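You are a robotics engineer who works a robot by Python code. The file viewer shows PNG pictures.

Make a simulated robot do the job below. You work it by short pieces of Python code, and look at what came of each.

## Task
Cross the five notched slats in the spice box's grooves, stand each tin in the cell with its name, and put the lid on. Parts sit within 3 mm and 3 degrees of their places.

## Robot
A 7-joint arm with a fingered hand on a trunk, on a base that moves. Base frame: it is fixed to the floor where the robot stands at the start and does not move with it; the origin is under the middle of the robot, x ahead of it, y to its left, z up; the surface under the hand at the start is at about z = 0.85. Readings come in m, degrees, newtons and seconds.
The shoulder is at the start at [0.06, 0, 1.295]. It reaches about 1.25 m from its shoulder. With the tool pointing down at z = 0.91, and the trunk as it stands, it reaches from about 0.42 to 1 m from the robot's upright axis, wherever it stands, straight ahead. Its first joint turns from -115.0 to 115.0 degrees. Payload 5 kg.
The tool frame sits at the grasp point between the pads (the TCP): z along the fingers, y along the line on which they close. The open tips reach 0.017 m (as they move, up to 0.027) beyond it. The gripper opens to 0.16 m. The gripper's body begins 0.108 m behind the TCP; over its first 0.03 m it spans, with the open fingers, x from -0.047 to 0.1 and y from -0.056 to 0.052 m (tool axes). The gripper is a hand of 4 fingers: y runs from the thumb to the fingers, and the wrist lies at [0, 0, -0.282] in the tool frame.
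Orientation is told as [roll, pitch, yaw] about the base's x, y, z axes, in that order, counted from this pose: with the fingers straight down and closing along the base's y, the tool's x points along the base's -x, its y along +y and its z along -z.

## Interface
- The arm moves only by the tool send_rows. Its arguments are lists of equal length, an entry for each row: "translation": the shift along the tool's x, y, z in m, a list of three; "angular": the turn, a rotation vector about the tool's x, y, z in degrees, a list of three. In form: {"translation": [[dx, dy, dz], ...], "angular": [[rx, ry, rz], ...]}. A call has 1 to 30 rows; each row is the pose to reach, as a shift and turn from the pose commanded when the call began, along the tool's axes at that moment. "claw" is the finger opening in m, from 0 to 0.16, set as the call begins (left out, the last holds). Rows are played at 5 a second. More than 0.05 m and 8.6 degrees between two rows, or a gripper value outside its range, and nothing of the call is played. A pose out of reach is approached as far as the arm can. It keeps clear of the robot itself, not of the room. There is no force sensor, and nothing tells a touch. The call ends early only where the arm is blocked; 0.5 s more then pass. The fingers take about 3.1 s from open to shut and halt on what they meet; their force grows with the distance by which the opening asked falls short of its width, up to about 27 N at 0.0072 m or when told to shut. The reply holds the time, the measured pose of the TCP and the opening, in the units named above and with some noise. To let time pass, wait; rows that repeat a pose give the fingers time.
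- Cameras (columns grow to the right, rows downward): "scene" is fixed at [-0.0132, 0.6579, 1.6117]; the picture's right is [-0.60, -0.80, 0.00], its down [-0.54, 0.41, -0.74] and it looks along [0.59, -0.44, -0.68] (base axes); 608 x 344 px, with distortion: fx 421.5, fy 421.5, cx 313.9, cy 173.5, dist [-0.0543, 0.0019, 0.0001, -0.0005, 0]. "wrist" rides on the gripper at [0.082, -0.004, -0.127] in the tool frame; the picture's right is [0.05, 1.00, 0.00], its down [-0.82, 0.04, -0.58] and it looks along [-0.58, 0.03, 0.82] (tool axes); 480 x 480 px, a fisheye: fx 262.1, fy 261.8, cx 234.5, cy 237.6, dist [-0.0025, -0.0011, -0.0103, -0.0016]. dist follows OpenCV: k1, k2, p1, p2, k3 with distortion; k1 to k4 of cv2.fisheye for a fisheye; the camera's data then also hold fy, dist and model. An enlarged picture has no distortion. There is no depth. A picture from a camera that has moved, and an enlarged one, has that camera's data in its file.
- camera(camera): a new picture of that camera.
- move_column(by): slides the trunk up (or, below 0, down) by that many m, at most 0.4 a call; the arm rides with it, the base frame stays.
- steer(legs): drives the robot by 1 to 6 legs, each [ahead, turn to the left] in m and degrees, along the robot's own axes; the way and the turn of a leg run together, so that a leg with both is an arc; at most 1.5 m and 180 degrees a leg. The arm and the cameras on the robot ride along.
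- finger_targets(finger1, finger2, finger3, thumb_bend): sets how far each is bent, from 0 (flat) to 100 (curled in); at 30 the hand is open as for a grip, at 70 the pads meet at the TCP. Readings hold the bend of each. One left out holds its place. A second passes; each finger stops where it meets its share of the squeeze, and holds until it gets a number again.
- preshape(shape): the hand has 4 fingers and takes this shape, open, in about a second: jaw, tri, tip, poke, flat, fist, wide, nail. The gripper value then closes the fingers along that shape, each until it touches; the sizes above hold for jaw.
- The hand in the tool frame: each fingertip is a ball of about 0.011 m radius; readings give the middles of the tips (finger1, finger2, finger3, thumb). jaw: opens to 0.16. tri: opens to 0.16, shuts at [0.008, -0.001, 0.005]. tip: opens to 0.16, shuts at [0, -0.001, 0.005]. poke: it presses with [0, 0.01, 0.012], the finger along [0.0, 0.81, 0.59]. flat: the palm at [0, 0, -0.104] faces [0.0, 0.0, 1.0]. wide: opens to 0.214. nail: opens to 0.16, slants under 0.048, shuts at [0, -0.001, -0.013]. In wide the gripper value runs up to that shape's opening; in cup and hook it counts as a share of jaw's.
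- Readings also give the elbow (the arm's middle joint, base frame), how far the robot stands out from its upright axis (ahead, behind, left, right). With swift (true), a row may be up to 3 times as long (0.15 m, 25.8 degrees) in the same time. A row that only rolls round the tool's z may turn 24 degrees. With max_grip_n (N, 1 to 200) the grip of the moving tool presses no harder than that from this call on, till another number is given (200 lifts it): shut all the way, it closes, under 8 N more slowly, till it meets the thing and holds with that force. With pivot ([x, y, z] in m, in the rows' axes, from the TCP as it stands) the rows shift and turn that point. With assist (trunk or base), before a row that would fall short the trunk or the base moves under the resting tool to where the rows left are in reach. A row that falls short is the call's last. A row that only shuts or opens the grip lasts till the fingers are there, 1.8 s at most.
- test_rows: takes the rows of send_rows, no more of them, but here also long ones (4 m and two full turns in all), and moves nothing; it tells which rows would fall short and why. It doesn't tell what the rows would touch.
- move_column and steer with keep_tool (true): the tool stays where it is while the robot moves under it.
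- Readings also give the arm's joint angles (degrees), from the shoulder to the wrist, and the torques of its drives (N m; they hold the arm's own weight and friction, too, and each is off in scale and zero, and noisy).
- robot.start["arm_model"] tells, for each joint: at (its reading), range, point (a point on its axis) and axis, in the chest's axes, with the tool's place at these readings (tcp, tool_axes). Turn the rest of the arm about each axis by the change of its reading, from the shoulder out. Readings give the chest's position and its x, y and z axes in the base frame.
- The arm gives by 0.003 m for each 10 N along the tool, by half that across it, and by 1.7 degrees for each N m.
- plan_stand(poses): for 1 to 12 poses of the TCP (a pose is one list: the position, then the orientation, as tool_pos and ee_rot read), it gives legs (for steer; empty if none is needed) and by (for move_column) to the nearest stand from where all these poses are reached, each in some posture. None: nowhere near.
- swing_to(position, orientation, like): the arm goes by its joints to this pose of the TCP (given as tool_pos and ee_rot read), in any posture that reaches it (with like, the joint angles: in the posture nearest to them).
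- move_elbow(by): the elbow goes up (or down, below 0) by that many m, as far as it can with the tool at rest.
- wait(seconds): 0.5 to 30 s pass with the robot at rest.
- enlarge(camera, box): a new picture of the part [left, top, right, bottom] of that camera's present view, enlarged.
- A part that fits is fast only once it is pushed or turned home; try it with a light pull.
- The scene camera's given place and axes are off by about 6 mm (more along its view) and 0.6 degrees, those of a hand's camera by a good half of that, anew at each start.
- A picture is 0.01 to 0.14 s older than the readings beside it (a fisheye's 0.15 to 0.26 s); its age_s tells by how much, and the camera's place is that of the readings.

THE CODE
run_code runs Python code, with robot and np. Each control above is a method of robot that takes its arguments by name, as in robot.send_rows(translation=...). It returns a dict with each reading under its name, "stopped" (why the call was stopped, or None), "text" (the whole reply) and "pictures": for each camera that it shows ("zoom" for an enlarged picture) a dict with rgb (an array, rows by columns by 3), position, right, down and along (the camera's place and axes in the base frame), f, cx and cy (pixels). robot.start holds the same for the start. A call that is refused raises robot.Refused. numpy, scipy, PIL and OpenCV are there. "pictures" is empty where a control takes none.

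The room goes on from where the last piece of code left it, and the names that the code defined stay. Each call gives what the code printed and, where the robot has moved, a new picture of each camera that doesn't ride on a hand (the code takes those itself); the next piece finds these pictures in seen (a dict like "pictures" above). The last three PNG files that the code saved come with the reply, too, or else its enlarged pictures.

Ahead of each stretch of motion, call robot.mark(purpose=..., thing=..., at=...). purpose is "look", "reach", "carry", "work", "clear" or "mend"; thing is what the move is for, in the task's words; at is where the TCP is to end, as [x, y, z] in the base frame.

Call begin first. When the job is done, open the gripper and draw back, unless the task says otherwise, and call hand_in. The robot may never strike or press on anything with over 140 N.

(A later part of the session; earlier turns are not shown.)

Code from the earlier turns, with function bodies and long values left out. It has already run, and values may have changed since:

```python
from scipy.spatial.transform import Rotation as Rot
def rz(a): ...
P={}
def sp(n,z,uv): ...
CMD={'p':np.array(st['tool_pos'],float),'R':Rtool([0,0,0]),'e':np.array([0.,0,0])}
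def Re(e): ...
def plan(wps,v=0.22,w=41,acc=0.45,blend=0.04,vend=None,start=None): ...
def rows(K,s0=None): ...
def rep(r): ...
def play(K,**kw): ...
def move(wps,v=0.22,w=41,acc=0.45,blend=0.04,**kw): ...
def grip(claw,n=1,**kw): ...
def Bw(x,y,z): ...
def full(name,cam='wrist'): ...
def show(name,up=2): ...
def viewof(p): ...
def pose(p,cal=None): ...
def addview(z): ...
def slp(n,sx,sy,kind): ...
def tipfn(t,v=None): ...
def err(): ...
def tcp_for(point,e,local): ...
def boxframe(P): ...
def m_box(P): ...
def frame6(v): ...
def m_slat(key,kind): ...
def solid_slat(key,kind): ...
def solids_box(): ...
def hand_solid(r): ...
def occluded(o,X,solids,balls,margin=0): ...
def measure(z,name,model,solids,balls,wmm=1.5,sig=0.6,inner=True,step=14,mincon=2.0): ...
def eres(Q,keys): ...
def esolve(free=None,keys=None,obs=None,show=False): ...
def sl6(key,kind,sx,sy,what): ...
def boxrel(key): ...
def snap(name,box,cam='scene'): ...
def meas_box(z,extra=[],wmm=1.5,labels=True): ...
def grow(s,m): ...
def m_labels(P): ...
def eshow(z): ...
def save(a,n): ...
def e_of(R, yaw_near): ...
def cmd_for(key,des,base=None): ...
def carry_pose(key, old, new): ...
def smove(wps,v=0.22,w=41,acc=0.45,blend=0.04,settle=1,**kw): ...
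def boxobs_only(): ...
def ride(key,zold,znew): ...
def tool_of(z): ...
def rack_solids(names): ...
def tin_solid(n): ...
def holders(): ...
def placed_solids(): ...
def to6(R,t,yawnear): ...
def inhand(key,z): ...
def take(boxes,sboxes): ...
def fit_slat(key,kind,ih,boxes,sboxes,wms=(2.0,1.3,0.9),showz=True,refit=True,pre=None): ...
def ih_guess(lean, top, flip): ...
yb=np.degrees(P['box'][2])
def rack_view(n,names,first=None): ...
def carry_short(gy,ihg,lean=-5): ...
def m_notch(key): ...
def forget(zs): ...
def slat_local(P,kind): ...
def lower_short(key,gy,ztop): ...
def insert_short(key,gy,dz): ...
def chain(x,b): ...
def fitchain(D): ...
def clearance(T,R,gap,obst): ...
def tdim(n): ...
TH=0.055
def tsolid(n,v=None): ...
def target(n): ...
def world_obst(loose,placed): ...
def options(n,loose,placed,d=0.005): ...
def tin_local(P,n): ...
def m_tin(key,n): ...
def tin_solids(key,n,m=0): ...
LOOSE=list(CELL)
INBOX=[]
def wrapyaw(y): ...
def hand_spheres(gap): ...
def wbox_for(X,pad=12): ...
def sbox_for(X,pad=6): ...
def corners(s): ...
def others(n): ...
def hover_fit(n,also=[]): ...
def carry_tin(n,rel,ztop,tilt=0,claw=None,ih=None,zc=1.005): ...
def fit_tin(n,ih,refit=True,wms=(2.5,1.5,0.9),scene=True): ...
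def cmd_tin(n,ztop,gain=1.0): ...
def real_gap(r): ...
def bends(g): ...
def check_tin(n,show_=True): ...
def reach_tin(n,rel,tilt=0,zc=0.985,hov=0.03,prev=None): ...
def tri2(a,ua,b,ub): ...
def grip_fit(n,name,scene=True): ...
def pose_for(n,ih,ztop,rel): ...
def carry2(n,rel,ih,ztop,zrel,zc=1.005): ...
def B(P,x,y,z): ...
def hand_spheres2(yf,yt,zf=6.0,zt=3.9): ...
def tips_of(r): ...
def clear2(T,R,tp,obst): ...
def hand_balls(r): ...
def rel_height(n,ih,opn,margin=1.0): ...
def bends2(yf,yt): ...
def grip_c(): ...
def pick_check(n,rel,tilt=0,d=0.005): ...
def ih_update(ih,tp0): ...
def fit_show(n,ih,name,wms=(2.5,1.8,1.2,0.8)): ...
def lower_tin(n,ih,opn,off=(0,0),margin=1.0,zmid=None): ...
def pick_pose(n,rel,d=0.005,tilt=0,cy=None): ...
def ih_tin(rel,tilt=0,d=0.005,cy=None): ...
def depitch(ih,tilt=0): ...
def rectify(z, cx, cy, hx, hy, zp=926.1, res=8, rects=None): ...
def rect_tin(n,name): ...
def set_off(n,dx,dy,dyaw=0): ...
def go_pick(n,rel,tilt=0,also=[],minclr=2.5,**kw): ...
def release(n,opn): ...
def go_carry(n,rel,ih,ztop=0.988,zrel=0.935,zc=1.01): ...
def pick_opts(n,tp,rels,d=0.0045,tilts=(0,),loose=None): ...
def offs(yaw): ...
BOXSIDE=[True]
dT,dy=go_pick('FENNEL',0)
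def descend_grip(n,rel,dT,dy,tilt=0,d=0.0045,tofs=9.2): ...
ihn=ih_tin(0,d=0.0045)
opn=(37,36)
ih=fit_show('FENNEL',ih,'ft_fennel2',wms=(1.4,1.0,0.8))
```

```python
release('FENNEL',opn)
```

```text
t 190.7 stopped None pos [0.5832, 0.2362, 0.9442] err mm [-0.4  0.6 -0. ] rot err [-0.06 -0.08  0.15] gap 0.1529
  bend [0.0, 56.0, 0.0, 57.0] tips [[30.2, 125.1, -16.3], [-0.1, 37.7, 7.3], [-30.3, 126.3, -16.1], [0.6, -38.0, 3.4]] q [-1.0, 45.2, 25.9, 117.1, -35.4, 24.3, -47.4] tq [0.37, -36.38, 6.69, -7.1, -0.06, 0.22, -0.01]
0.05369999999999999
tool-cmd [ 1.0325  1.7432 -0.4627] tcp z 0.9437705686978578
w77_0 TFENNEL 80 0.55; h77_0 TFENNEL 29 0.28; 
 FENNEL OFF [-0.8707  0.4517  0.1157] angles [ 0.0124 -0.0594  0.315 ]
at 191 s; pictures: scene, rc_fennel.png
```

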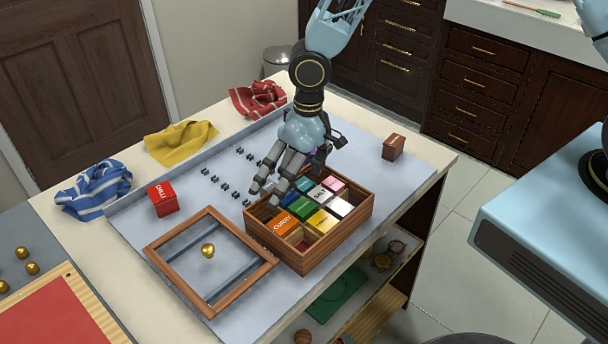

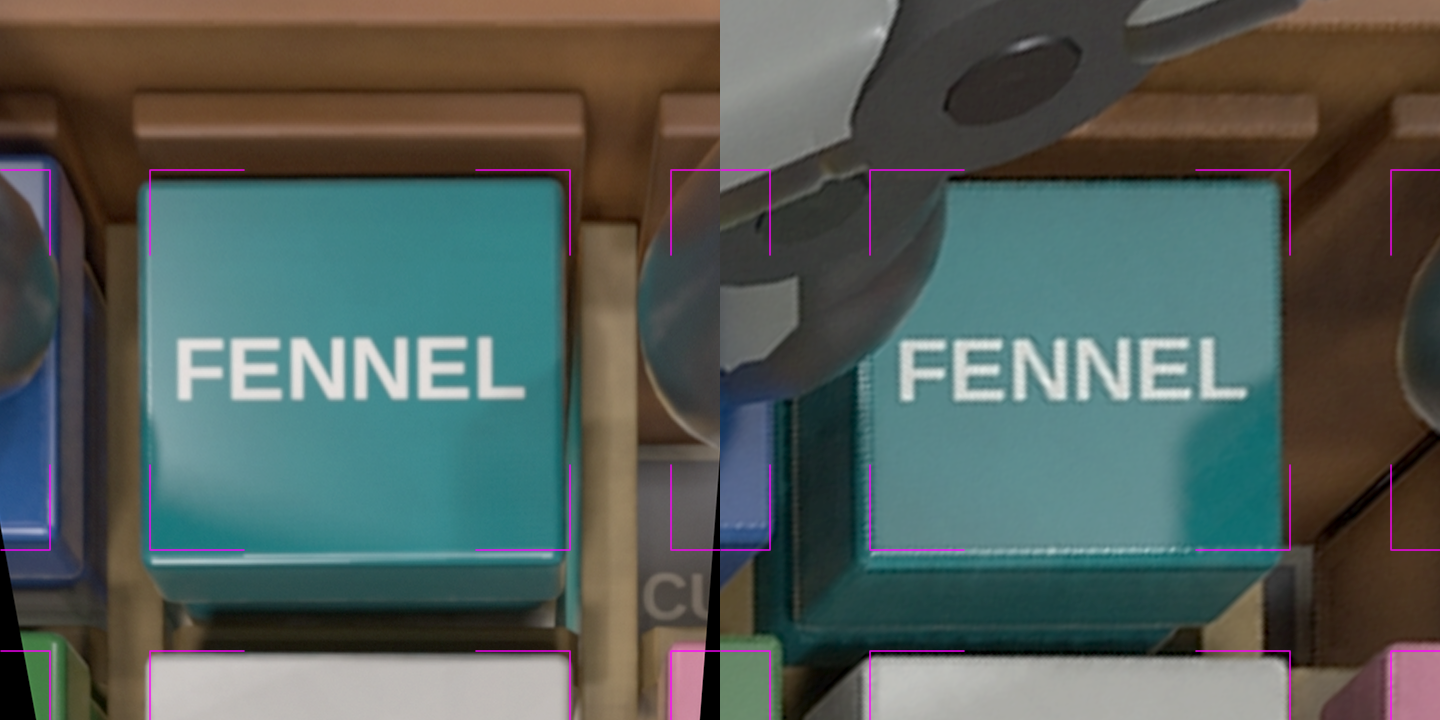

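```python
set_off('FENNEL',-1.0,0.6,0.3)
def place_opt(n,rel,d=0.004,tilt=0,lean=None,placed=None,loose=None):
    w=tdim(n)[0 if abs(rel)==90 else 1]*1000;ih=ih_tin(rel,tilt,d,cy=0);tg=target(n);Rt=rz(P['box'][2])@ih[0].T
    ob=world_obst([m for m in (LOOSE if loose is None else loose) if m!=n],INBOX if placed is None else placed)
    for zt in np.arange(0.9262,0.975,0.0005):
        T=np.r_[tg[:2],zt]-Rt@ih[1]
        c=min(clear2(T,Rt,(w/2+10.3+s,w/2+10.3+s,7.6,4.2),ob)[0] for s in (0,2,4,6))
        if c[0]>1: break
    des,e,_=pick_pose(n,rel,d,tilt,cy=0);cp=clear2(des,Re(e),(w/2+17,w/2+17,7,4),world_obst([m for m in LOOSE if m!=n],INBOX))
    print(n,rel,'tilt',tilt,'w',w,'pick yaw',round(e[2]),'place',round(wrapyaw(yb+rel)),'drop',round(zt*1000-926.1,1),c[1:],'pick clr',cp[0])
for n in LOOSE:
    for rel in (0,-180,-90,90): place_opt(n,rel)
for tl in(-20,-15,-10,10,15,20):
    for rel in (0,-180,-90,90): place_opt('CUMIN',rel,tilt=tl)
```

```text
CLOVES 0 tilt 0 w 34.0 pick yaw -204 place 10 drop 28.6 ('box', 'th') pick clr (62.7, 'box', 'f2')
CLOVES -180 tilt 0 w 34.0 pick yaw -24 place -170 drop 27.6 ('box', 'f2') pick clr (54.4, 'CUMIN', 'f1')
CLOVES -90 tilt 0 w 54.0 pick yaw 66 place -80 drop 29.1 ('box', 'th') pick clr (-6.6, 'box', 'f1')
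CLOVES 90 tilt 0 w 54.0 pick yaw -114 place 100 drop 27.1 ('box', 'f2') pick clr (-3.6, 'box', 'th')
CHILLI 0 tilt 0 w 58.0 pick yaw -93 place 10 drop 27.1 ('box', 'f2') pick clr (152.5, 'box', 'th')
CHILLI -180 tilt 0 w 58.0 pick yaw 87 place -170 drop 29.1 ('box', 'th') pick clr (102.7, 'box', 'f1')
CHILLI -90 tilt 0 w 54.0 pick yaw -183 place -80 drop 29.1 ('box', 'th') pick clr (102.9, 'CUMIN', 'f3')
CHILLI 90 tilt 0 w 54.0 pick yaw -3 place 100 drop 27.1 ('box', 'f2') pick clr (161.4, 'CUMIN', 'th')
CUMIN 0 tilt 0 w 34.0 pick yaw -167 place 10 drop 28.6 ('box', 'th') pick clr (-3.9, 'box', 'f3')
CUMIN -180 tilt 0 w 34.0 pick yaw 13 place -170 drop 27.6 ('box', 'f2') pick clr (1.6, 'box', 'f1')
CUMIN -90 tilt 0 w 38.0 pick yaw 103 place -80 drop 27.6 ('box', 'f2') pick clr (-13.1, 'box', 'f2')
CUMIN 90 tilt 0 w 38.0 pick yaw -77 place 100 drop 28.6 ('box', 'th') pick clr (-14.5, 'box', 'th')
CINNAMON 0 tilt 0 w 58.0 pick yaw -166 place 10 drop 27.1 ('box', 'f2') pick clr (135.4, 'box', 'th')
CINNAMON -180 tilt 0 w 58.0 pick yaw 14 place -170 drop 29.1 ('box', 'th') pick clr (85.7, 'box', 'f3')
CINNAMON -90 tilt 0 w 38.0 pick yaw 104 place -80 drop 27.6 ('box', 'f2') pick clr (166.4, 'CLOVES', 'th')
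CINNAMON 90 tilt 0 w 38.0 pick yaw -76 place 100 drop 28.6 ('box', 'th') pick clr (114.9, 'CLOVES', 'f1')
CUMIN 0 tilt -20 w 34.0 pick yaw -167 place 10 drop 28.6 ('box', 'th') pick clr (9.1, 'box', 'f3')
CUMIN -180 tilt -20 w 34.0 pick yaw 13 place -170 drop 27.6 ('box', 'f2') pick clr (-6.8, 'box', 'f1')
CUMIN -90 tilt -20 w 38.0 pick yaw 103 place -80 drop 27.1 ('box', 'f2') pick clr (-13.0, 'box', 'f2')
CUMIN 90 tilt -20 w 38.0 pick yaw -77 place 100 drop 28.6 ('box', 'th') pick clr (-14.5, 'box', 'th')
CUMIN 0 tilt -15 w 34.0 pick yaw -167 place 10 drop 28.6 ('box', 'th') pick clr (5.7, 'box', 'f3')
CUMIN -180 tilt -15 w 34.0 pick yaw 13 place -170 drop 27.6 ('box', 'f2') pick clr (-4.2, 'box', 'f1')
CUMIN -90 tilt -15 w 38.0 pick yaw 103 place -80 drop 27.1 ('box', 'f2') pick clr (-13.0, 'box', 'f2')
CUMIN 90 tilt -15 w 38.0 pick yaw -77 place 100 drop 28.6 ('box', 'th') pick clr (-14.5, 'box', 'th')
CUMIN 0 tilt -10 w 34.0 pick yaw -167 place 10 drop 28.6 ('box', 'th') pick clr (2.4, 'box', 'f3')
CUMIN -180 tilt -10 w 34.0 pick yaw 13 place -170 drop 27.6 ('box', 'f2') pick clr (-2.3, 'box', 'f1')
CUMIN -90 tilt -10 w 38.0 pick yaw 103 place -80 drop 27.6 ('box', 'f2') pick clr (-13.0, 'box', 'f2')
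CUMIN 90 tilt -10 w 38.0 pick yaw -77 place 100 drop 28.6 ('box', 'th') pick clr (-14.5, 'box', 'th')
CUMIN 0 tilt 10 w 34.0 pick yaw -167 place 10 drop 28.6 ('box', 'th') pick clr (-8.8, 'box', 'f3')
CUMIN -180 tilt 10 w 34.0 pick yaw 13 place -170 drop 27.6 ('box', 'f2') pick clr (4.9, 'box', 'f1')
CUMIN -90 tilt 10 w 38.0 pick yaw 103 place -80 drop 27.6 ('box', 'f2') pick clr (-13.2, 'box', 'f2')
CUMIN 90 tilt 10 w 38.0 pick yaw -77 place 100 drop 28.6 ('box', 'th') pick clr (-14.5, 'box', 'th')
CUMIN 0 tilt 15 w 34.0 pick yaw -167 place 10 drop 28.6 ('box', 'th') pick clr (-11.3, 'box', 'f3')
CUMIN -180 tilt 15 w 34.0 pick yaw 13 place -170 drop 27.6 ('box', 'f2') pick clr (6.7, 'box', 'f1')
CUMIN -90 tilt 15 w 38.0 pick yaw 103 place -80 drop 27.6 ('box', 'f2') pick clr (-13.2, 'box', 'f2')
CUMIN 90 tilt 15 w 38.0 pick yaw -77 place 100 drop 28.6 ('box', 'th') pick clr (-14.5, 'box', 'th')
CUMIN 0 tilt 20 w 34.0 pick yaw -167 place 10 drop 28.6 ('box', 'th') pick clr (-13.1, 'box', 'f3')
CUMIN -180 tilt 20 w 34.0 pick yaw 13 place -170 drop 27.6 ('box', 'f2') pick clr (8.4, 'box', 'f1')
CUMIN -90 tilt 20 w 38.0 pick yaw 103 place -80 drop 27.6 ('box', 'f2') pick clr (-13.2, 'box', 'f2')
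CUMIN 90 tilt 20 w 38.0 pick yaw -77 place 100 drop 29.1 ('box', 'th') pick clr (-14.5, 'box', 'th')
at 191 s; pictures: none, as the robot has not moved
```

```python
BOXSIDE[0]=False
dT,dy=go_pick('CLOVES',-180)
```

```text
CLOVES [0.6923 0.1431 0.9193] [ -2.5      0.     -23.8624] [(54.1, 'CUMIN', 'f1'), (64.5, 'box', 'th'), (64.5, 'box', 'th')]
rows 11
t 193.0 stopped None pos [0.6923, 0.1429, 0.9498] err mm [ 0.4  0.6 -0.1] rot err [ 0.1  -0.01  0.14] gap 0.1524
  bend [0.0, 56.0, 0.0, 58.0] tips [[30.2, 125.1, -16.3], [-0.1, 37.7, 7.3], [-30.3, 126.3, -16.1], [0.0, -36.6, 3.8]] q [2.8, 47.1, 19.1, 106.5, -25.0, 29.0, -33.7] tq [0.67, -40.51, 4.74, -8.72, -0.19, 0.12, 0.13]
CLOVES moved [-1.2062 -1.1752  0.0378] -0.26219906054758546 res 1.3019584649324436
tool-cmd [-0.4089 -0.5188 -1.0235] [-0.1239  0.0452 -0.2252]
CLOVES [0.6908 0.1413 0.9193] [ -2.5      0.     -24.1246] w 0.034 gap 0.052300000000000006 [(54.1, 'CUMIN', 'f1'), (64.2, 'box', 'th'), (64.2, 'box', 'th')]
at 193 s; pictures: scene, hv_cloves.png
```

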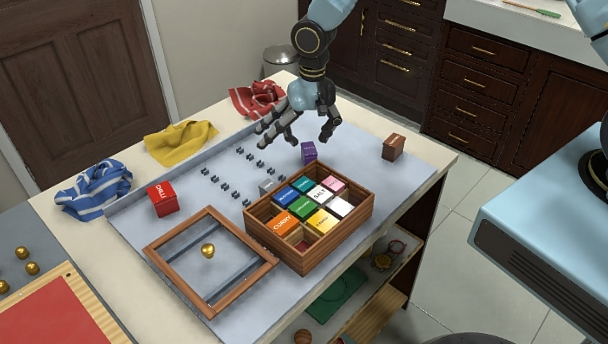

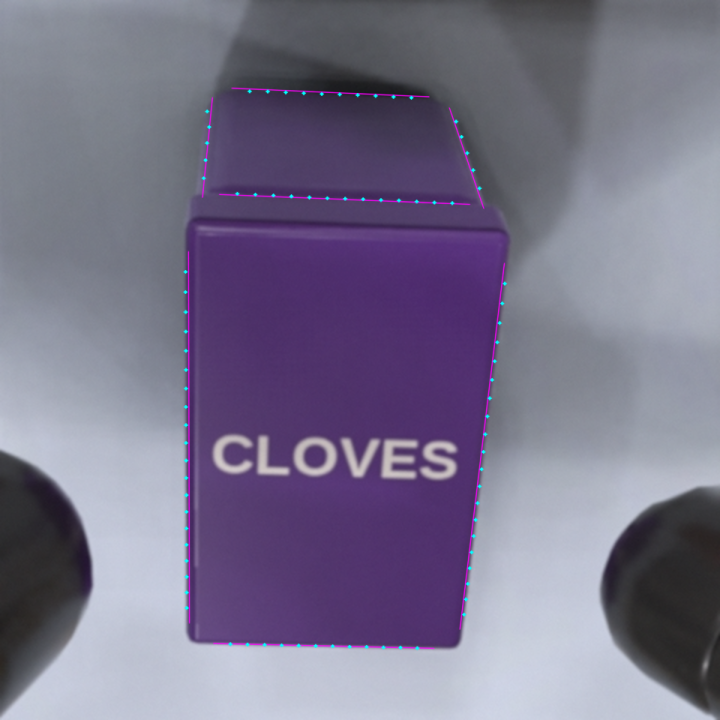

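```python
ihn=ih_tin(-180,d=0.004)
r,w=descend_grip('CLOVES',-180,dT,dy,d=0.004,tofs=9.0)
ih=grip_fit('CLOVES','gf_cloves');print(ihn)
```

```text
t 194.1 stopped None pos [0.6916, 0.1423, 0.9211] err mm [0.4 0.5 0. ] rot err [ 0.1 -0.   0. ] gap 0.1524
  bend [0.0, 56.0, 0.0, 58.0] tips [[30.2, 125.1, -16.3], [-0.1, 37.7, 7.3], [-30.3, 126.3, -16.1], [0.0, -36.6, 3.8]] q [1.8, 49.6, 17.6, 106.1, -25.9, 26.7, -33.1] tq [-0.27, -41.13, 5.21, -8.28, -0.23, 0.21, -0.02]
t 195.4 stopped None pos [0.6918, 0.1424, 0.9206] err mm [ 0.6  0.6 -0.5] rot err [ 0.1 -0.   0. ] gap 0.1434
  bend [0.0, 61.0, 0.0, 63.0] tips [[30.2, 125.1, -16.3], [0.1, 28.0, 8.1], [-30.3, 126.3, -16.1], [0.1, -28.5, 4.1]] q [1.8, 49.6, 17.6, 106.1, -25.9, 26.7, -33.1] tq [1.57, -39.45, 5.91, -8.43, -0.13, 0.35, 0.06]
real gap 34.5 w 34.0 centre 0.5499999999999972 -> -0.25
w79_0 TCLOVES 77 0.61; h79_0 TCLOVES 24 1.44; 
moved [1.006  1.2409 1.2396] [ 0.4042 -1.7996 -0.154 ]
in hand [1.6973 2.1775 0.473 ] up [-0.0323  0.0476 -0.9983]
(array([[ 1.    ,  0.    ,  0.    ],
       [ 0.    , -0.999 ,  0.0436],
       [ 0.    , -0.0436, -0.999 ]]), array([0.0004, 0.0023, 0.002 ]))
at 195 s; pictures: scene, gf_cloves.png
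```

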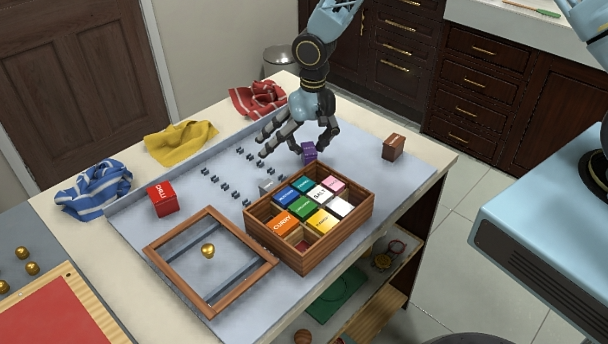

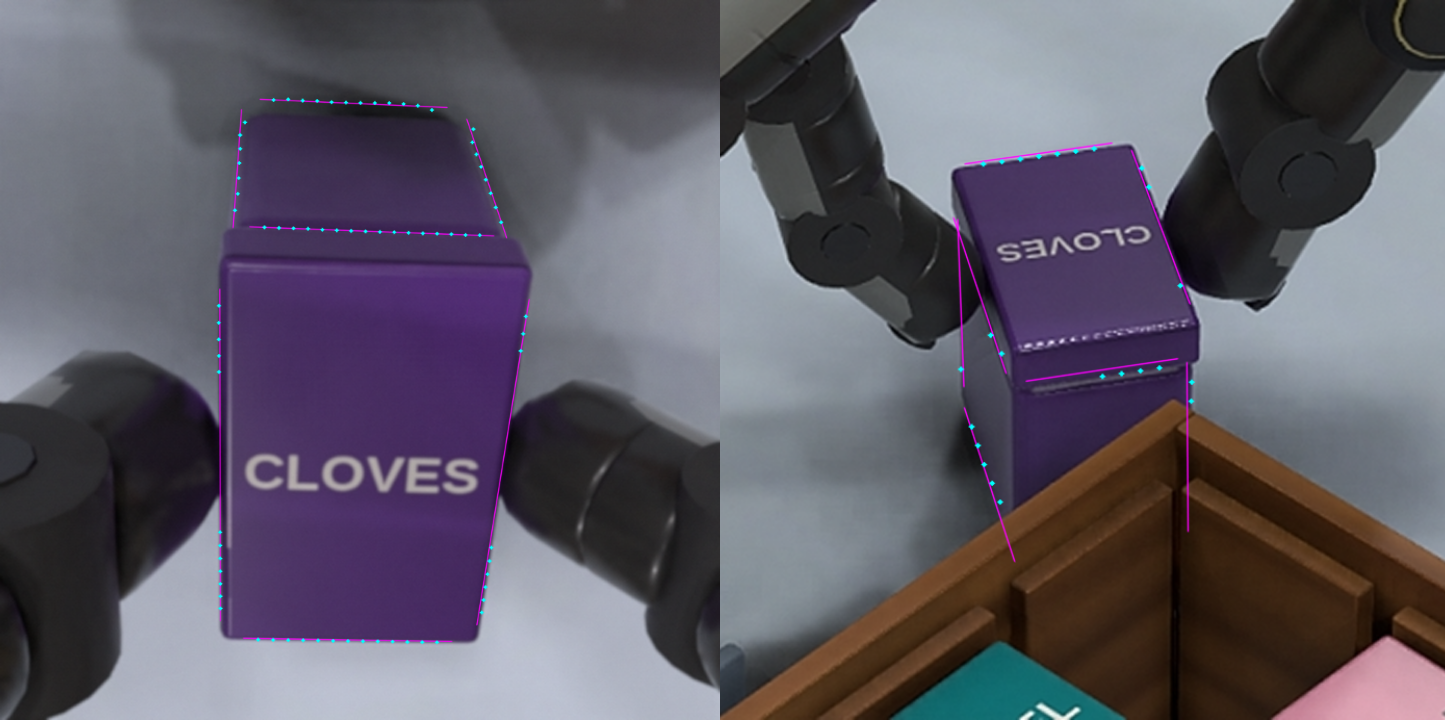

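```python
r=robot.finger_targets(finger2=68,thumb_bend=65.0);rep(r);print(real_gap(r)*1000,grip_c()*1000)
P['TCLOVES'][3:5]=0
ih=grip_fit('CLOVES','gf_cloves2')
```

```text
t 196.3 stopped None pos [0.6911, 0.1421, 0.9218] err mm [-0.1  0.3  0.7] rot err [ 0.1 -0.   0. ] gap 0.1378
  bend [0.0, 59.0, 0.0, 65.0] tips [[30.2, 125.1, -16.3], [0.2, 31.3, 9.8], [-30.3, 126.3, -16.1], [-0.8, -21.6, 4.6]] q [1.9, 49.5, 17.7, 106.1, -25.9, 26.7, -33.1] tq [0.27, -38.79, 5.72, -8.36, -0.08, 0.11, -0.05]
30.900000000000002 4.85
w80_0 TCLOVES 79 0.34; h80_0 TCLOVES 26 0.48; 
moved [ 0.0903  1.979  -0.6254] [2.4624 0.2752 0.1683]
in hand [1.1051 4.9591 2.5495] up [ 0.0035  0.0845 -0.9964]
at 196 s; pictures: scene, gf_cloves2.png
```

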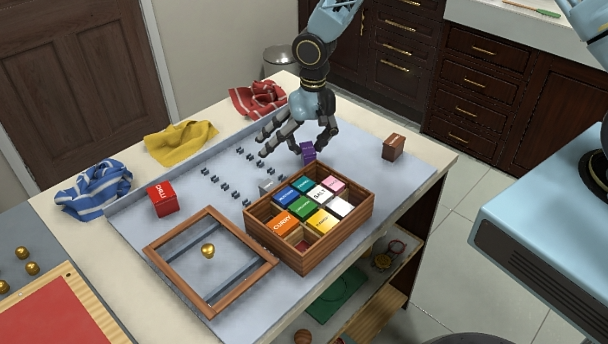

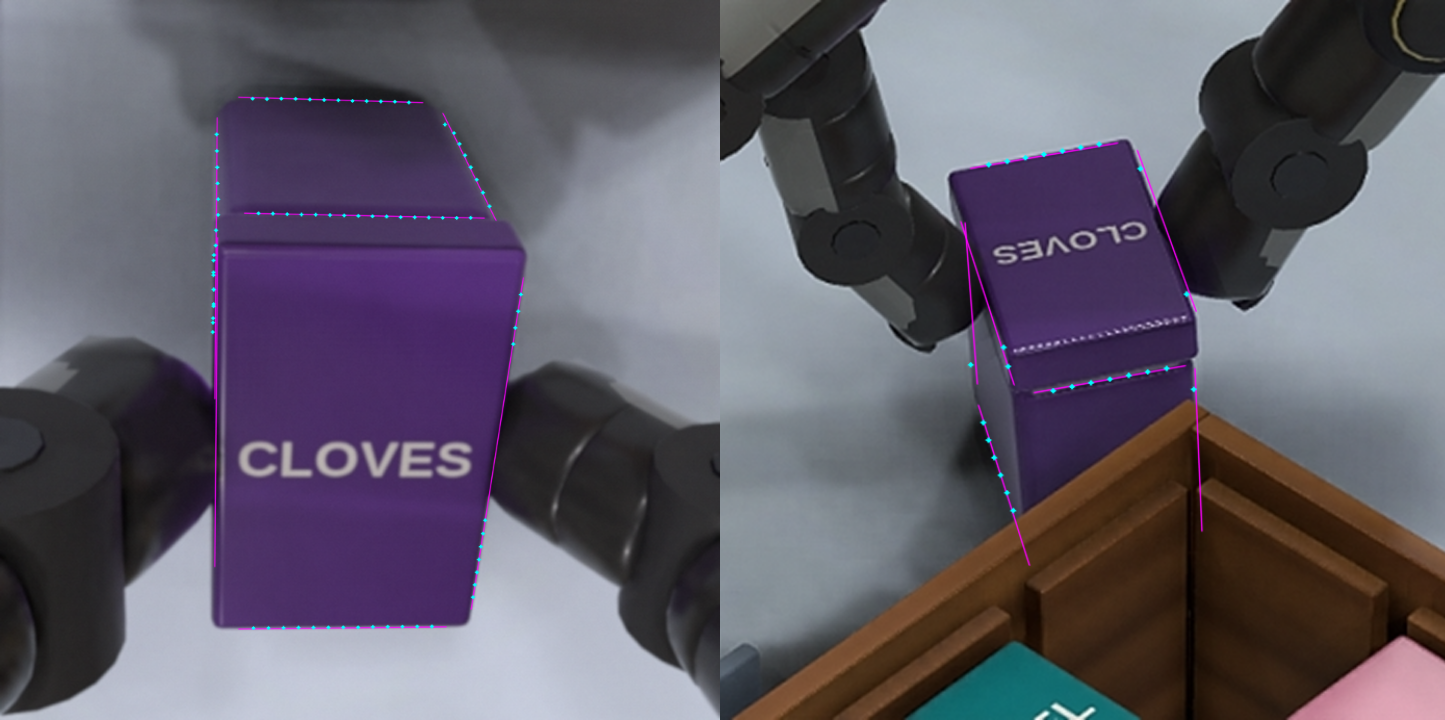

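```python
BOXSIDE[0]=True
ih=depitch(ih);ih=(Rot.from_rotvec([0.6,0,0],degrees=True).as_matrix()@ih[0],ih[1]+[0,0.001,-0.0005])
ih=go_carry('CLOVES',-180,ih,ztop=0.990,zrel=0.954,zc=1.012)
```

```text
rows 25 hover [0.48   0.1762 0.992 ] [  -5.4445   -0.     -169.6074]
t 201.4 stopped None pos [0.4817, 0.179, 0.9915] err mm [ 1.7  2.8 -0.5] rot err [ 0.24  0.   -0.01] gap 0.1369
  bend [0.0, 58.0, 0.0, 65.0] tips [[30.2, 125.1, -16.3], [-0.3, 31.8, 10.0], [-30.3, 126.3, -16.1], [0.1, -21.0, 3.4]] q [-46.3, 32.9, -23.0, 133.0, 22.8, 19.0, 84.4] tq [1.23, -30.33, -3.22, -4.89, -0.37, 0.33, 0.07]
0.0308
in-hand shift 0.5500000000000007 -0.49999999999999917 1.7630543169859352
view [-0.9576 -0.364  -0.4534  0.4652 -3.9222 -1.3755] tool-cmd [-0.2972  2.1926 -0.6425] [ 0.2176 -0.0496  0.0087]
w81_0 box 21 1.04; w81_1 box 109 0.47; w81_2 box 37 0.17; w81_3 box 104 0.3; h81_0 box 61 0.15; w81_0 TCLOVES 81 0.64; h81_0 TCLOVES 38 0.35; 
 CLOVES top off [-0.8814 -1.1321 64.0817] bottom off [-1.0485  2.9119 64.2308] angles [ 4.2147  0.2153 -0.56  ]
in hand [1.4235 7.7393 1.8675] up [ 0.0044  0.1643 -0.9864]
at 201 s; pictures: scene, ft_cloves.png
```

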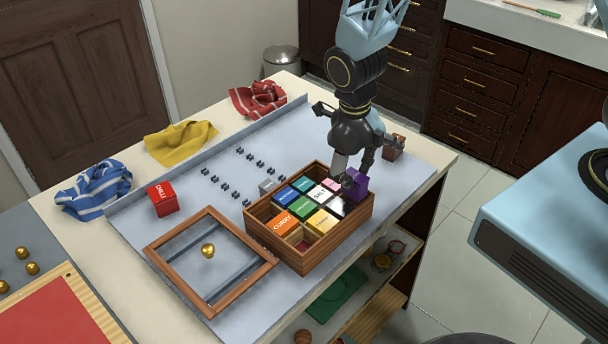

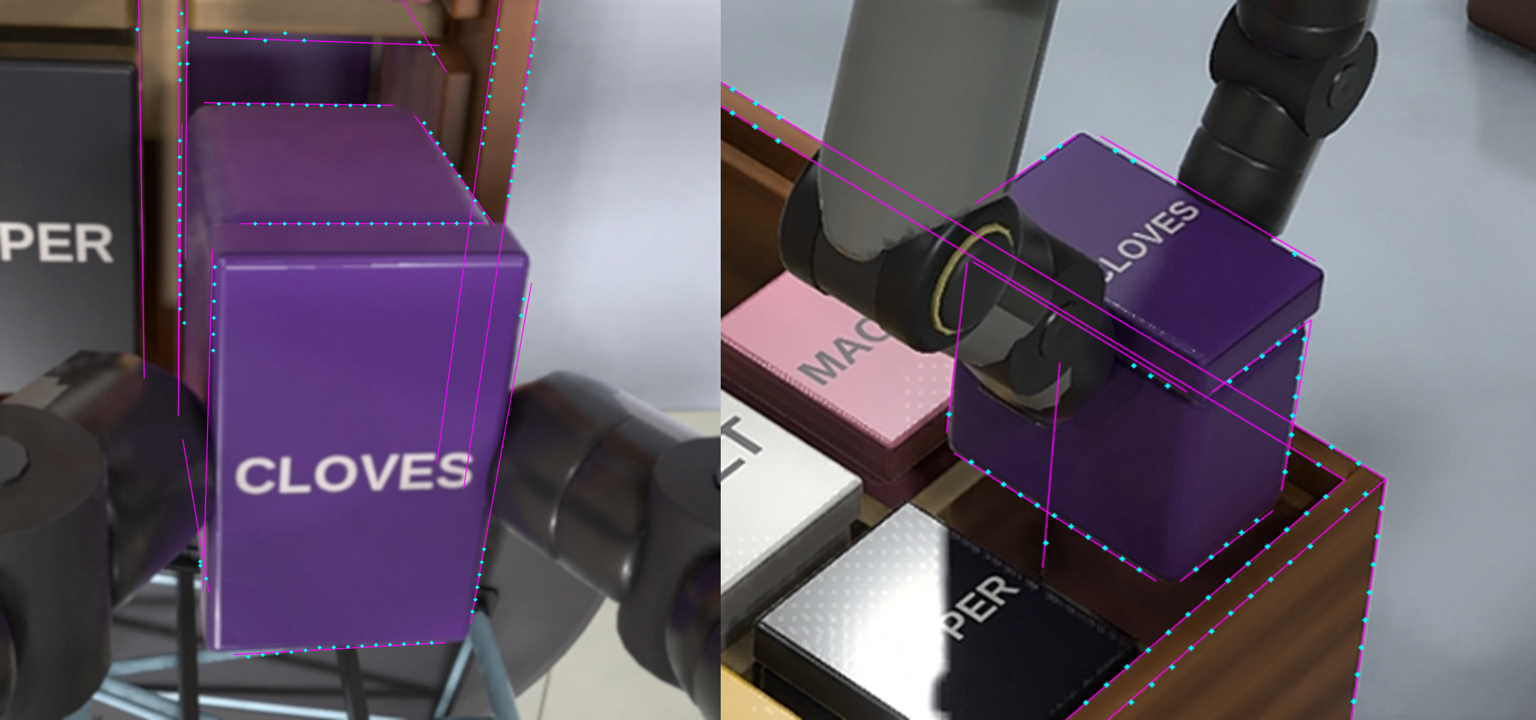

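```python
ih=fit_show('CLOVES',(Rot.from_rotvec([-0.7,0,0],degrees=True).as_matrix()@ih[0],ih[1]-[0,0.0003,0]),'ft_cloves1',wms=(1.5,1.2,1.0,0.8))
```

```text
view [-0.7653 -0.3345 -0.491   0.3344 -2.9759 -1.2441] tool-cmd [-0.2214  2.1949 -0.6   ] [0.2101 0.0046 0.0161]
w82_0 box 21 1.18; w82_1 box 109 0.43; w82_2 box 36 0.14; w82_3 box 104 0.28; h82_0 box 62 0.15; w82_0 TCLOVES 81 0.58; h82_0 TCLOVES 38 0.38; 
 CLOVES top off [-0.828  -1.1866 64.0615] bottom off [-1.0584  2.8977 64.2138] angles [ 4.2561  0.2827 -0.5722]
in hand [1.402  7.7769 1.9322] up [ 0.0046  0.165  -0.9863]
at 201 s; pictures: ft_cloves1.png
```

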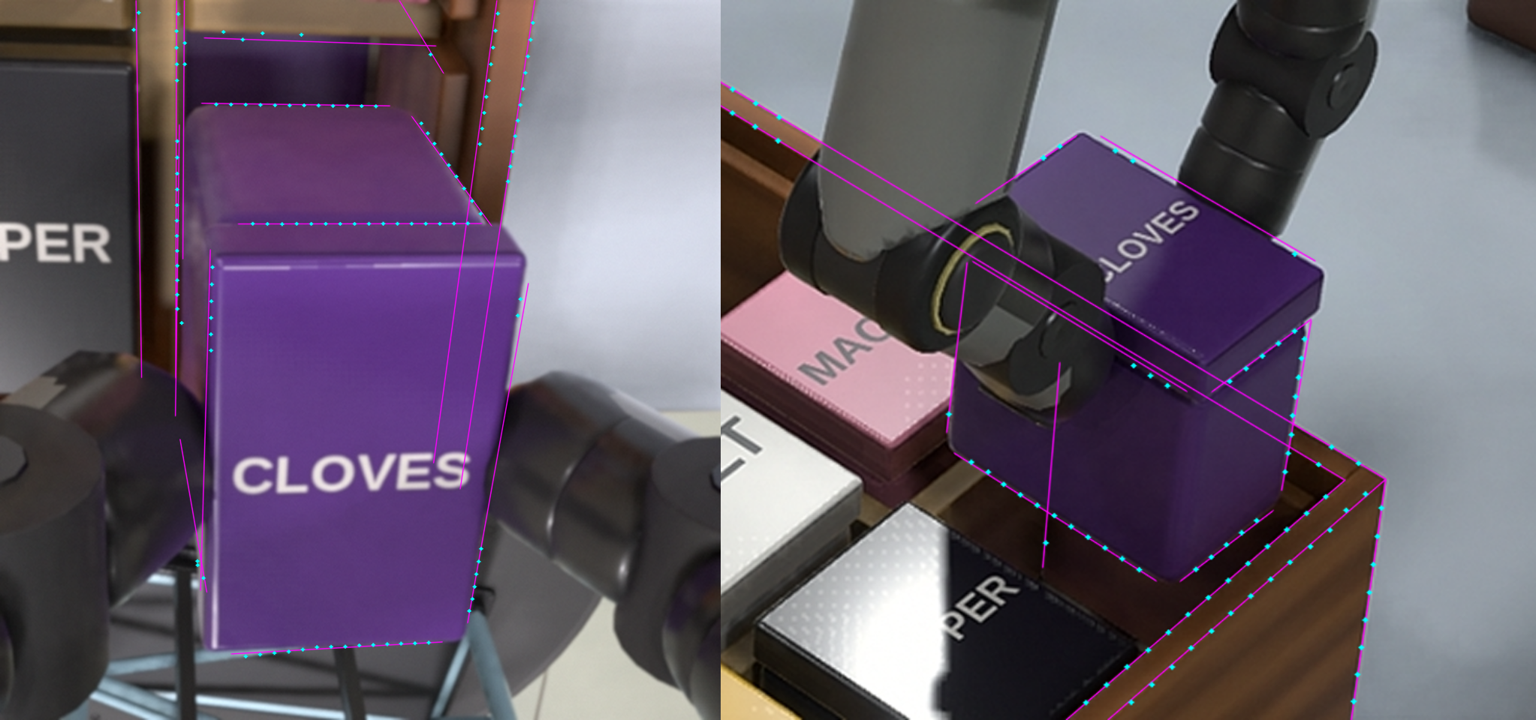

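```python
opn=(36.5,30.5)
# use a lean of 3.9 deg, between the fit and what the lid's edges show
R_,t_=frame6(P['TCLOVES']);D_=Rot.from_rotvec(rz(P['box'][2])@[-0.3,0,0],degrees=True).as_matrix();tb_=t_+R_@[0,0,-TH]
P['TCLOVES']=to6(D_@R_,tb_+D_@R_@[0,0,TH],P['box'][2]);print(boxrel('TCLOVES'))
r=lower_tin('CLOVES',ih,opn,off=(0,0),zmid=0.988)
ih=fit_show('CLOVES',ih,'ft_cloves2',wms=(1.4,1.0,0.8))
```

```text
(array([-52.978 , -90.9994, 990.1821]), array([ 3.9562,  0.2797, -0.5728]))
release top z 953.2 drop 27.1 (1.3, 'box', 'f2')
shift [ 0.5764  1.1144 -2.568 ] [-3.9592  0.2332  0.5618]
t 203.3 stopped None pos [0.4814, 0.179, 0.9536] err mm [ 0.8  1.7 -1. ] rot err [ 0.1  -0.24  0.03] gap 0.1369
  bend [0.0, 58.0, 0.0, 65.0] tips [[30.2, 125.1, -16.3], [-0.3, 31.8, 10.0], [-30.3, 126.3, -16.1], [0.1, -21.0, 3.4]] q [-50.0, 39.0, -24.3, 131.8, 22.5, 16.0, 87.6] tq [0.84, -31.9, -2.83, -4.04, -0.36, 0.31, -0.05]
view [-0.0917  0.5961  0.5182 -0.0524  0.8515 -1.3665] tool-cmd [-0.4214  2.8498 -0.1112] [ 0.0418  0.191  -0.1821]
w83_0 box 46 0.81; w83_1 box 8 1.11; w83_2 box 52 0.18; w83_3 box 67 0.47; w83_4 box 6 1.09; h83_0 box 52 0.24; w83_0 TCLOVES 65 0.44; h83_0 TCLOVES 18 0.32; 
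 CLOVES top off [-0.4142  0.1727 26.7732] bottom off [-1.0745 -0.0621 26.7777] angles [-0.2453  0.6876 -0.0571]
in hand [1.0731 7.87   2.9376] up [ 0.013   0.1579 -0.9874]
at 203 s; pictures: scene, ft_cloves2.png
```

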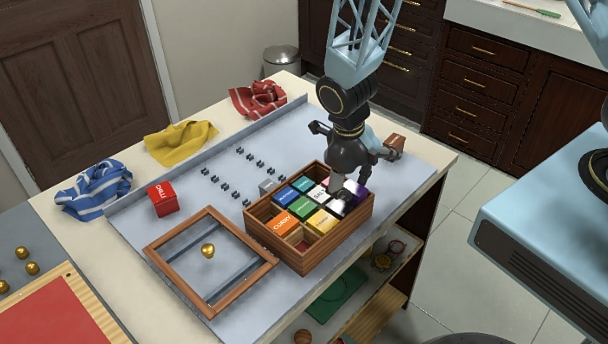

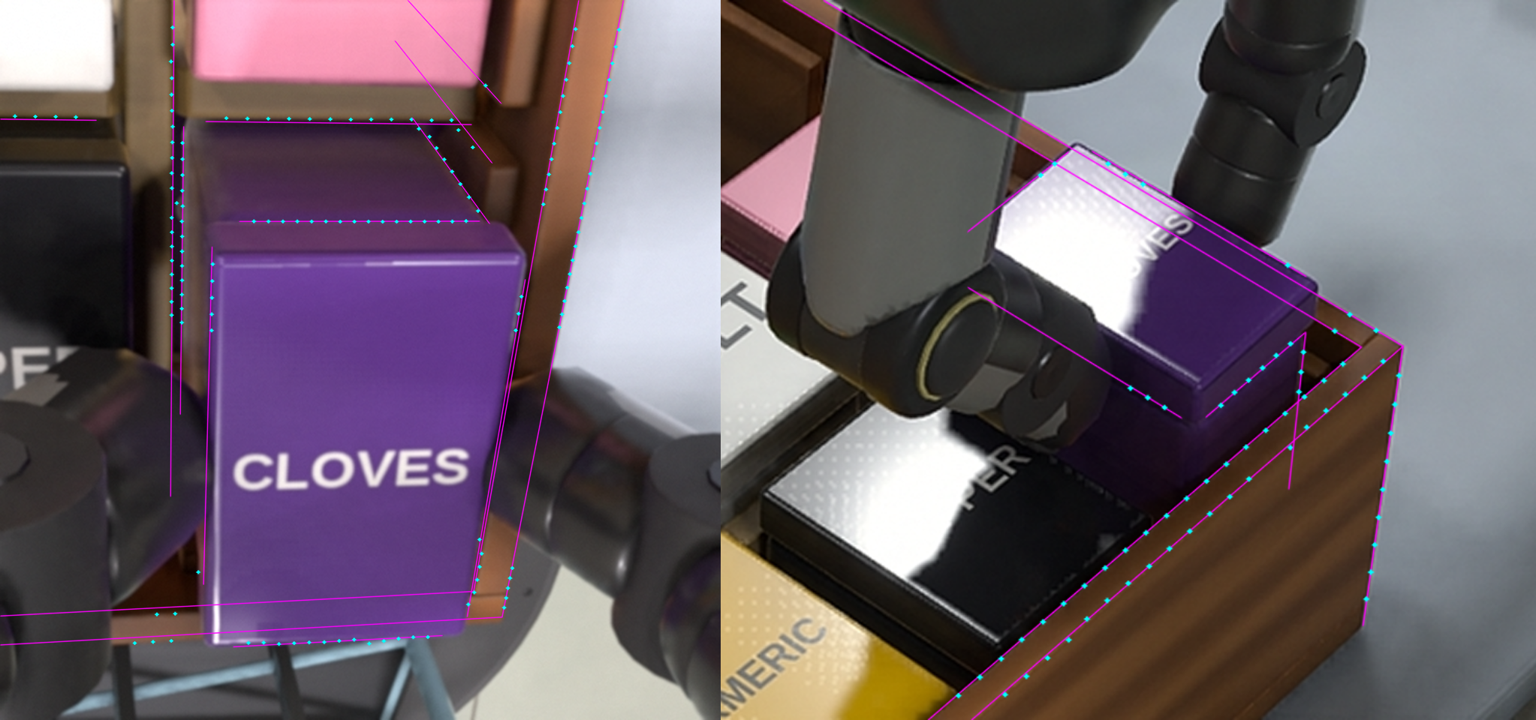

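```python
release('CLOVES',opn)
```

```text
t 204.6 stopped None pos [0.4814, 0.1792, 0.9535] err mm [ 0.8  1.9 -1.1] rot err [ 0.1  -0.24  0.03] gap 0.1455
  bend [0.0, 55.0, 0.0, 61.0] tips [[30.2, 125.1, -16.3], [0.8, 38.8, 8.1], [-30.3, 126.3, -16.1], [-0.5, -30.3, 3.8]] q [-50.0, 39.0, -24.3, 131.7, 22.5, 16.1, 87.6] tq [0.92, -32.2, -3.29, -4.24, -0.32, 0.48, -0.01]
0.047099999999999996
tool-cmd [ 0.1228  2.2941 -1.001 ] tcp z 0.9536058795348994
w84_0 TCLOVES 99 0.76; h84_0 TCLOVES 25 0.89; 
 CLOVES OFF [-1.5325 -1.3344  0.0792] angles [ 0.4008  0.2104 -0.5609]
at 205 s; pictures: scene, rc_cloves.png
```

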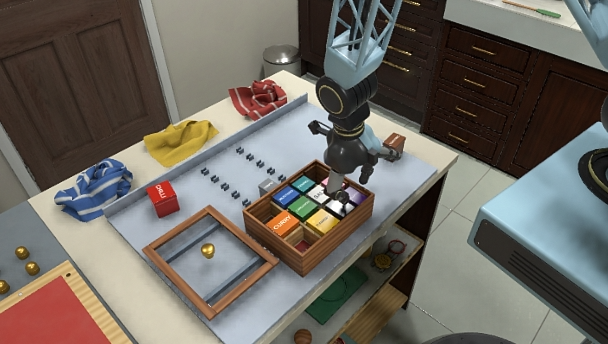

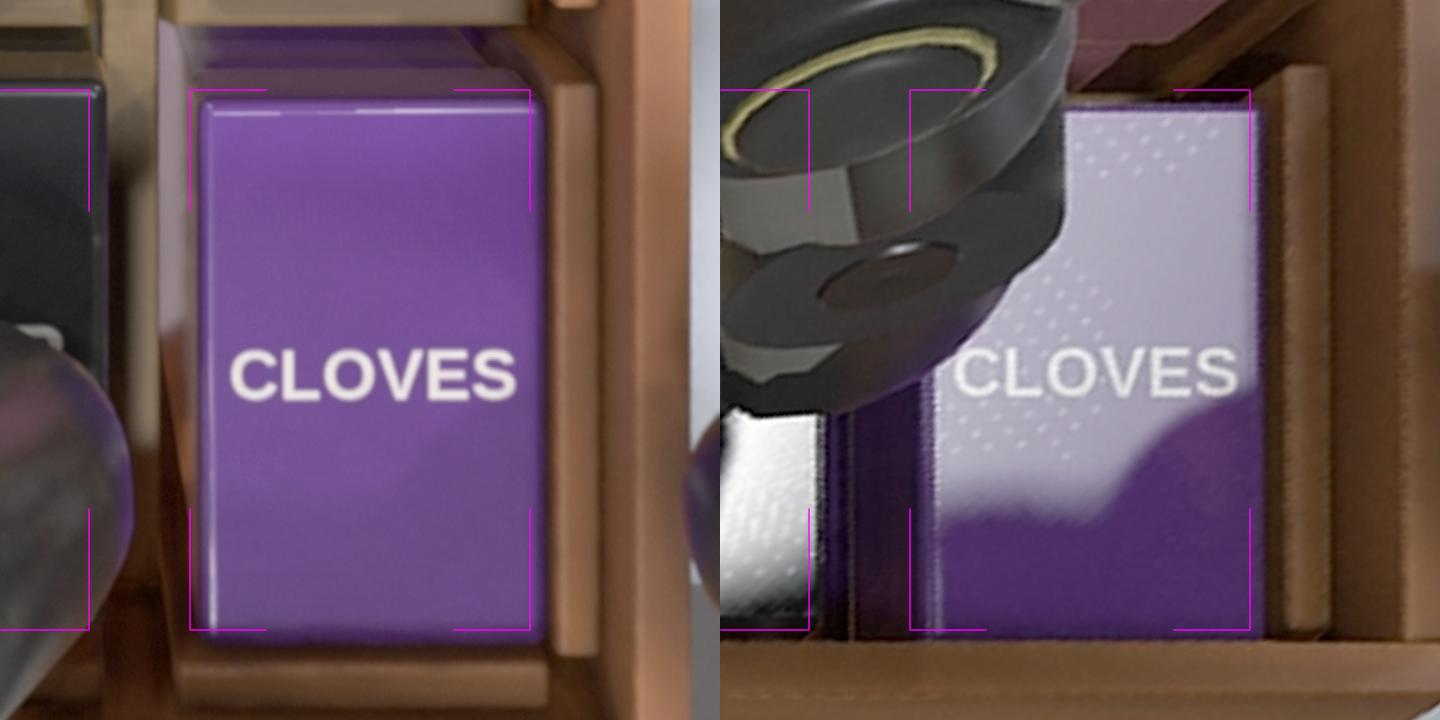

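```python
set_off('CLOVES',-1.4,-1.3,-0.3);set_off('PEPPER',1.0,-1.7)
BOXSIDE[0]=True
dT,dy=go_pick('CUMIN',0,tilt=-16,zc=0.99)
```

```text
CUMIN [0.6356 0.311  0.919 ] [  -2.5     -16.     -166.8378] [(5.5, 'box', 'f3'), (7.7, 'box', 'f3'), (14.5, 'box', 'f3')]
rows 12
t 207.1 stopped None pos [0.6346, 0.3107, 0.9479] err mm [ 0.   1.5 -1.6] rot err [ 0.02 -0.01  0.19] gap 0.1456
  bend [0.0, 57.0, 0.0, 61.0] tips [[30.2, 125.1, -16.3], [-0.2, 37.0, 5.9], [-30.3, 126.3, -16.1], [-0.5, -30.3, 3.8]] q [-41.6, 54.6, -20.4, 91.0, 22.0, 55.2, 88.4] tq [0.99, -45.83, -3.81, -9.45, -0.25, 0.83, -0.02]
CUMIN moved [-0.2245  0.6633 -0.0098] -0.6780909670325503 res 0.9065379660918507
tool-cmd [-0.4018  2.2577 -1.8179] [-0.0716  0.0722  0.006 ]
CUMIN [0.6356 0.3108 0.919 ] [  -2.5     -16.     -167.5159] w 0.034 gap 0.0453 [(4.3, 'box', 'f3'), (6.7, 'box', 'f3'), (13.5, 'box', 'f3')]
at 207 s; pictures: scene, hv_cumin.png
```

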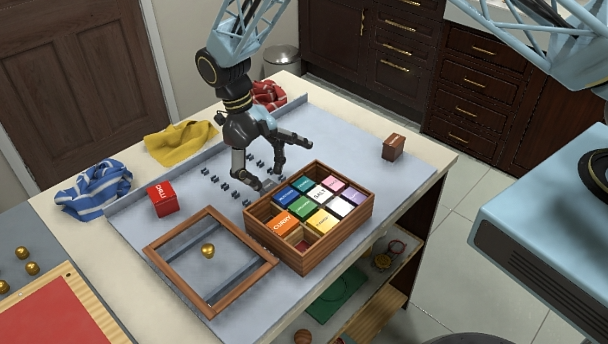

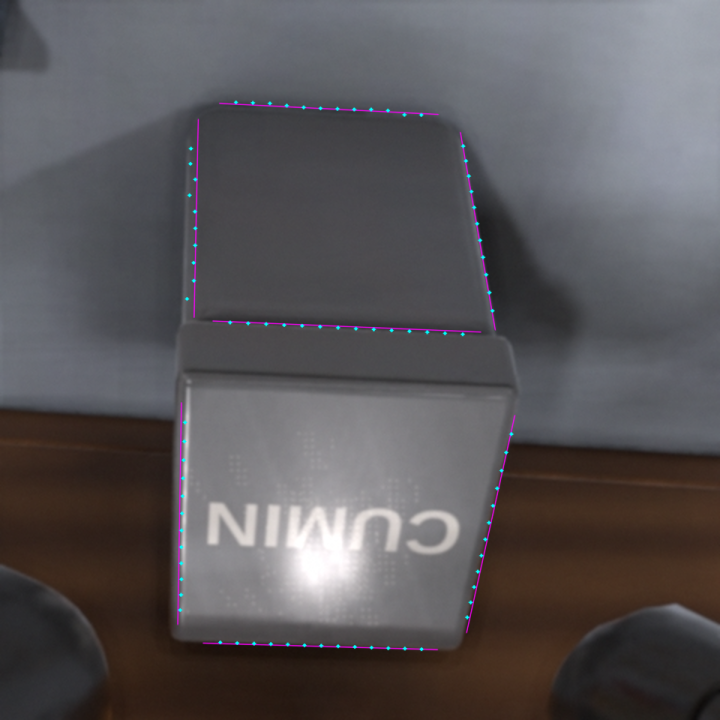

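```python
P['TCUMIN'][:2]+=CMD['R'][:2,1]*-0.0004
pick_check('CUMIN',0,-19,0.004)
ihn=ih_tin(0,-19,d=0.004)
r,w=descend_grip('CUMIN',0,dT,dy,tilt=-19,d=0.004,tofs=8.2)
ih=grip_fit('CUMIN','gf_cumin');print(ihn)
```

```text
CUMIN [0.6358 0.3112 0.92  ] [  -2.5     -19.     -167.5159] w 0.034 gap 0.0453 [(6.9, 'box', 'f3'), (9.2, 'box', 'f3'), (16.1, 'box', 'f3')]
t 208.1 stopped None pos [0.6365, 0.31, 0.9194] err mm [ 0.3  1.  -1.8] rot err [ 0.31 -0.12  0.32] gap 0.1456
  bend [0.0, 57.0, 0.0, 61.0] tips [[30.2, 125.1, -16.3], [-0.2, 37.0, 5.9], [-30.3, 126.3, -16.1], [-0.5, -30.3, 3.8]] q [-40.1, 58.5, -19.5, 87.4, 22.6, 57.8, 88.8] tq [0.02, -46.35, -4.16, -9.08, -0.3, 0.92, 0.02]
t 209.4 stopped None pos [0.6366, 0.3102, 0.9199] err mm [ 0.4  1.2 -1.3] rot err [ 0.18 -0.02  0.23] gap 0.1389
  bend [0.0, 59.0, 0.0, 66.0] tips [[30.2, 125.1, -16.3], [-0.1, 31.8, 8.0], [-30.3, 126.3, -16.1], [-0.4, -22.7, 5.1]] q [-40.1, 58.5, -19.5, 87.4, 22.6, 57.7, 88.8] tq [1.41, -45.44, -3.65, -9.62, -0.35, 1.07, 0.08]
real gap 32.50000000000001 w 34.0 centre 3.3499999999999996 -> 4.549999999999999
w86_0 TCUMIN 77 0.34; h86_0 TCUMIN 8 1.38; 
moved [ 0.0113 -0.3996  1.0632] [0.5755 0.6281 0.7556]
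in hand [-1.7353  5.1631  2.3169] up [-0.338   0.0305 -0.9406]
(array([[-0.9455,  0.0072, -0.3255],
       [-0.0072,  0.9991,  0.0428],
       [ 0.3255,  0.0428, -0.9446]]), array([-0.0009,  0.0051,  0.0022]))
at 209 s; pictures: scene, gf_cumin.png
```

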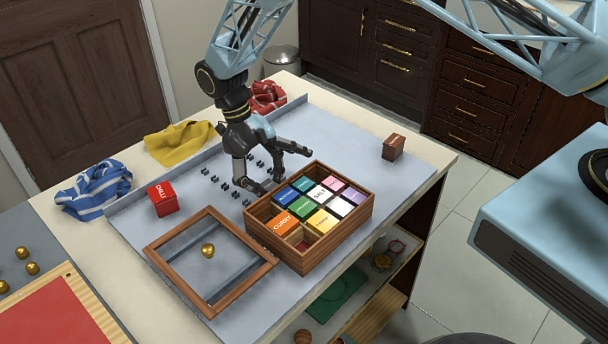

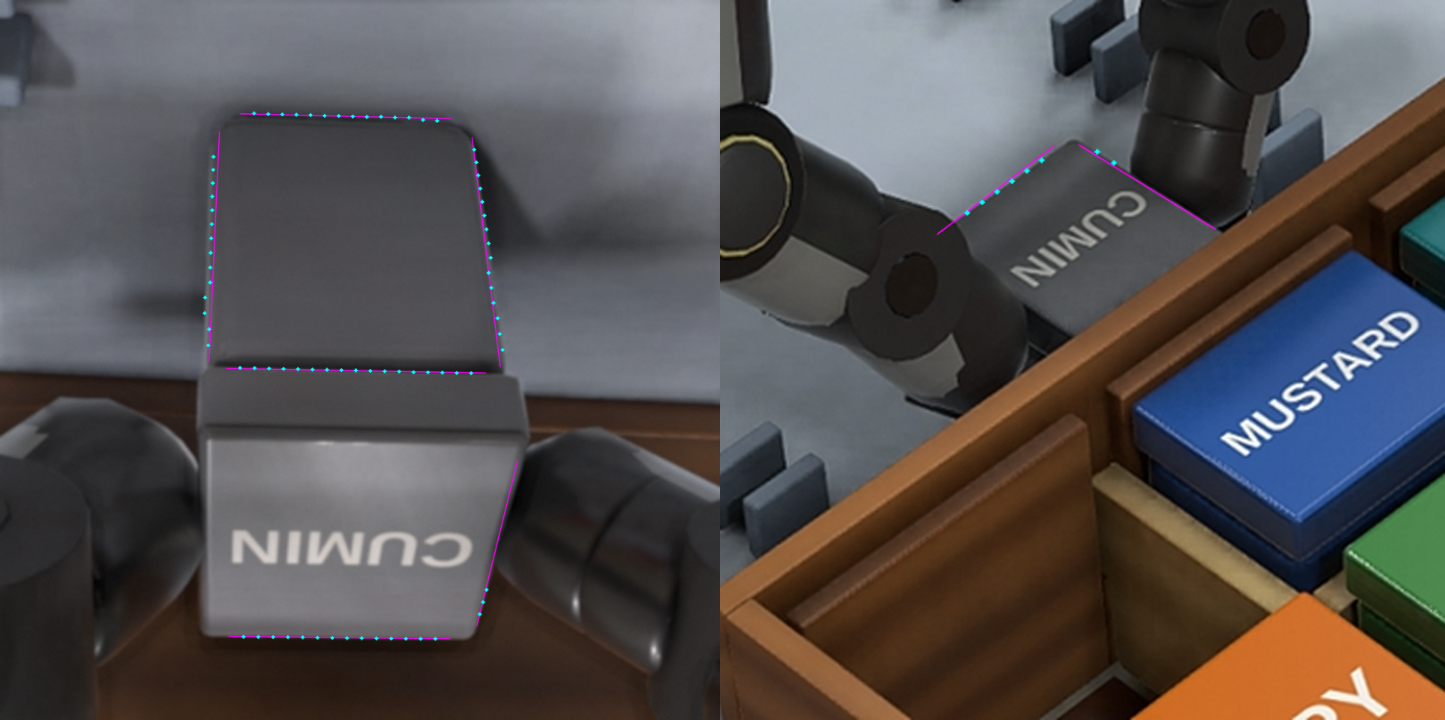

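```python
ih=depitch(ih,-19);print(ih[0][:,2]);ih=(Rot.from_rotvec([1.0,0,0],degrees=True).as_matrix()@ih[0],ih[1]+[0.0006,0.0006,-0.0004])
ih=go_carry('CUMIN',0,ih,ztop=0.990,zrel=0.955,zc=1.015)
```

```text
[-0.3254  0.0305 -0.9451]
rows 29 hover [0.592  0.1844 0.9917] [ -2.7435 -18.9984   9.3691]
t 215.3 stopped None pos [0.592, 0.1857, 0.9901] err mm [ 0.   1.3 -1.6] rot err [-0.06 -0.14  0.55] gap 0.1368
  bend [0.0, 58.0, 0.0, 66.0] tips [[30.2, 125.1, -16.3], [-0.3, 33.8, 7.8], [-30.3, 126.3, -16.1], [0.3, -21.2, 4.1]] q [-32.6, 33.9, -14.8, 131.8, -58.4, -8.0, -17.9] tq [0.48, -32.09, -0.93, -6.49, -0.06, -0.01, 0.03]
0.032999999999999995
in-hand shift 1.75 -0.6000000000000005 1.6048917278696417
view [-1.1292  0.204  -1.1492  2.4981 -0.0678 -0.7577] tool-cmd [ 0.5037  1.3784 -0.921 ] [ 0.1744 -0.0672 -0.5483]
w87_0 box 55 0.28; w87_1 box 41 0.12; w87_2 box 123 0.59; w87_3 box 47 0.12; w87_4 box 9 0.7; h87_0 box 46 0.09; w87_0 TCUMIN 83 0.82; h87_0 TCUMIN 24 0.24; 
 CUMIN top off [ 0.5136  2.3144 63.1542] bottom off [-0.0304 -0.8031 63.2454] angles [-3.2807  0.343  -3.9303]
in hand [-1.8987  8.4146  2.6857] up [-0.3339  0.1065 -0.9366]
at 215 s; pictures: scene, ft_cumin.png
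```

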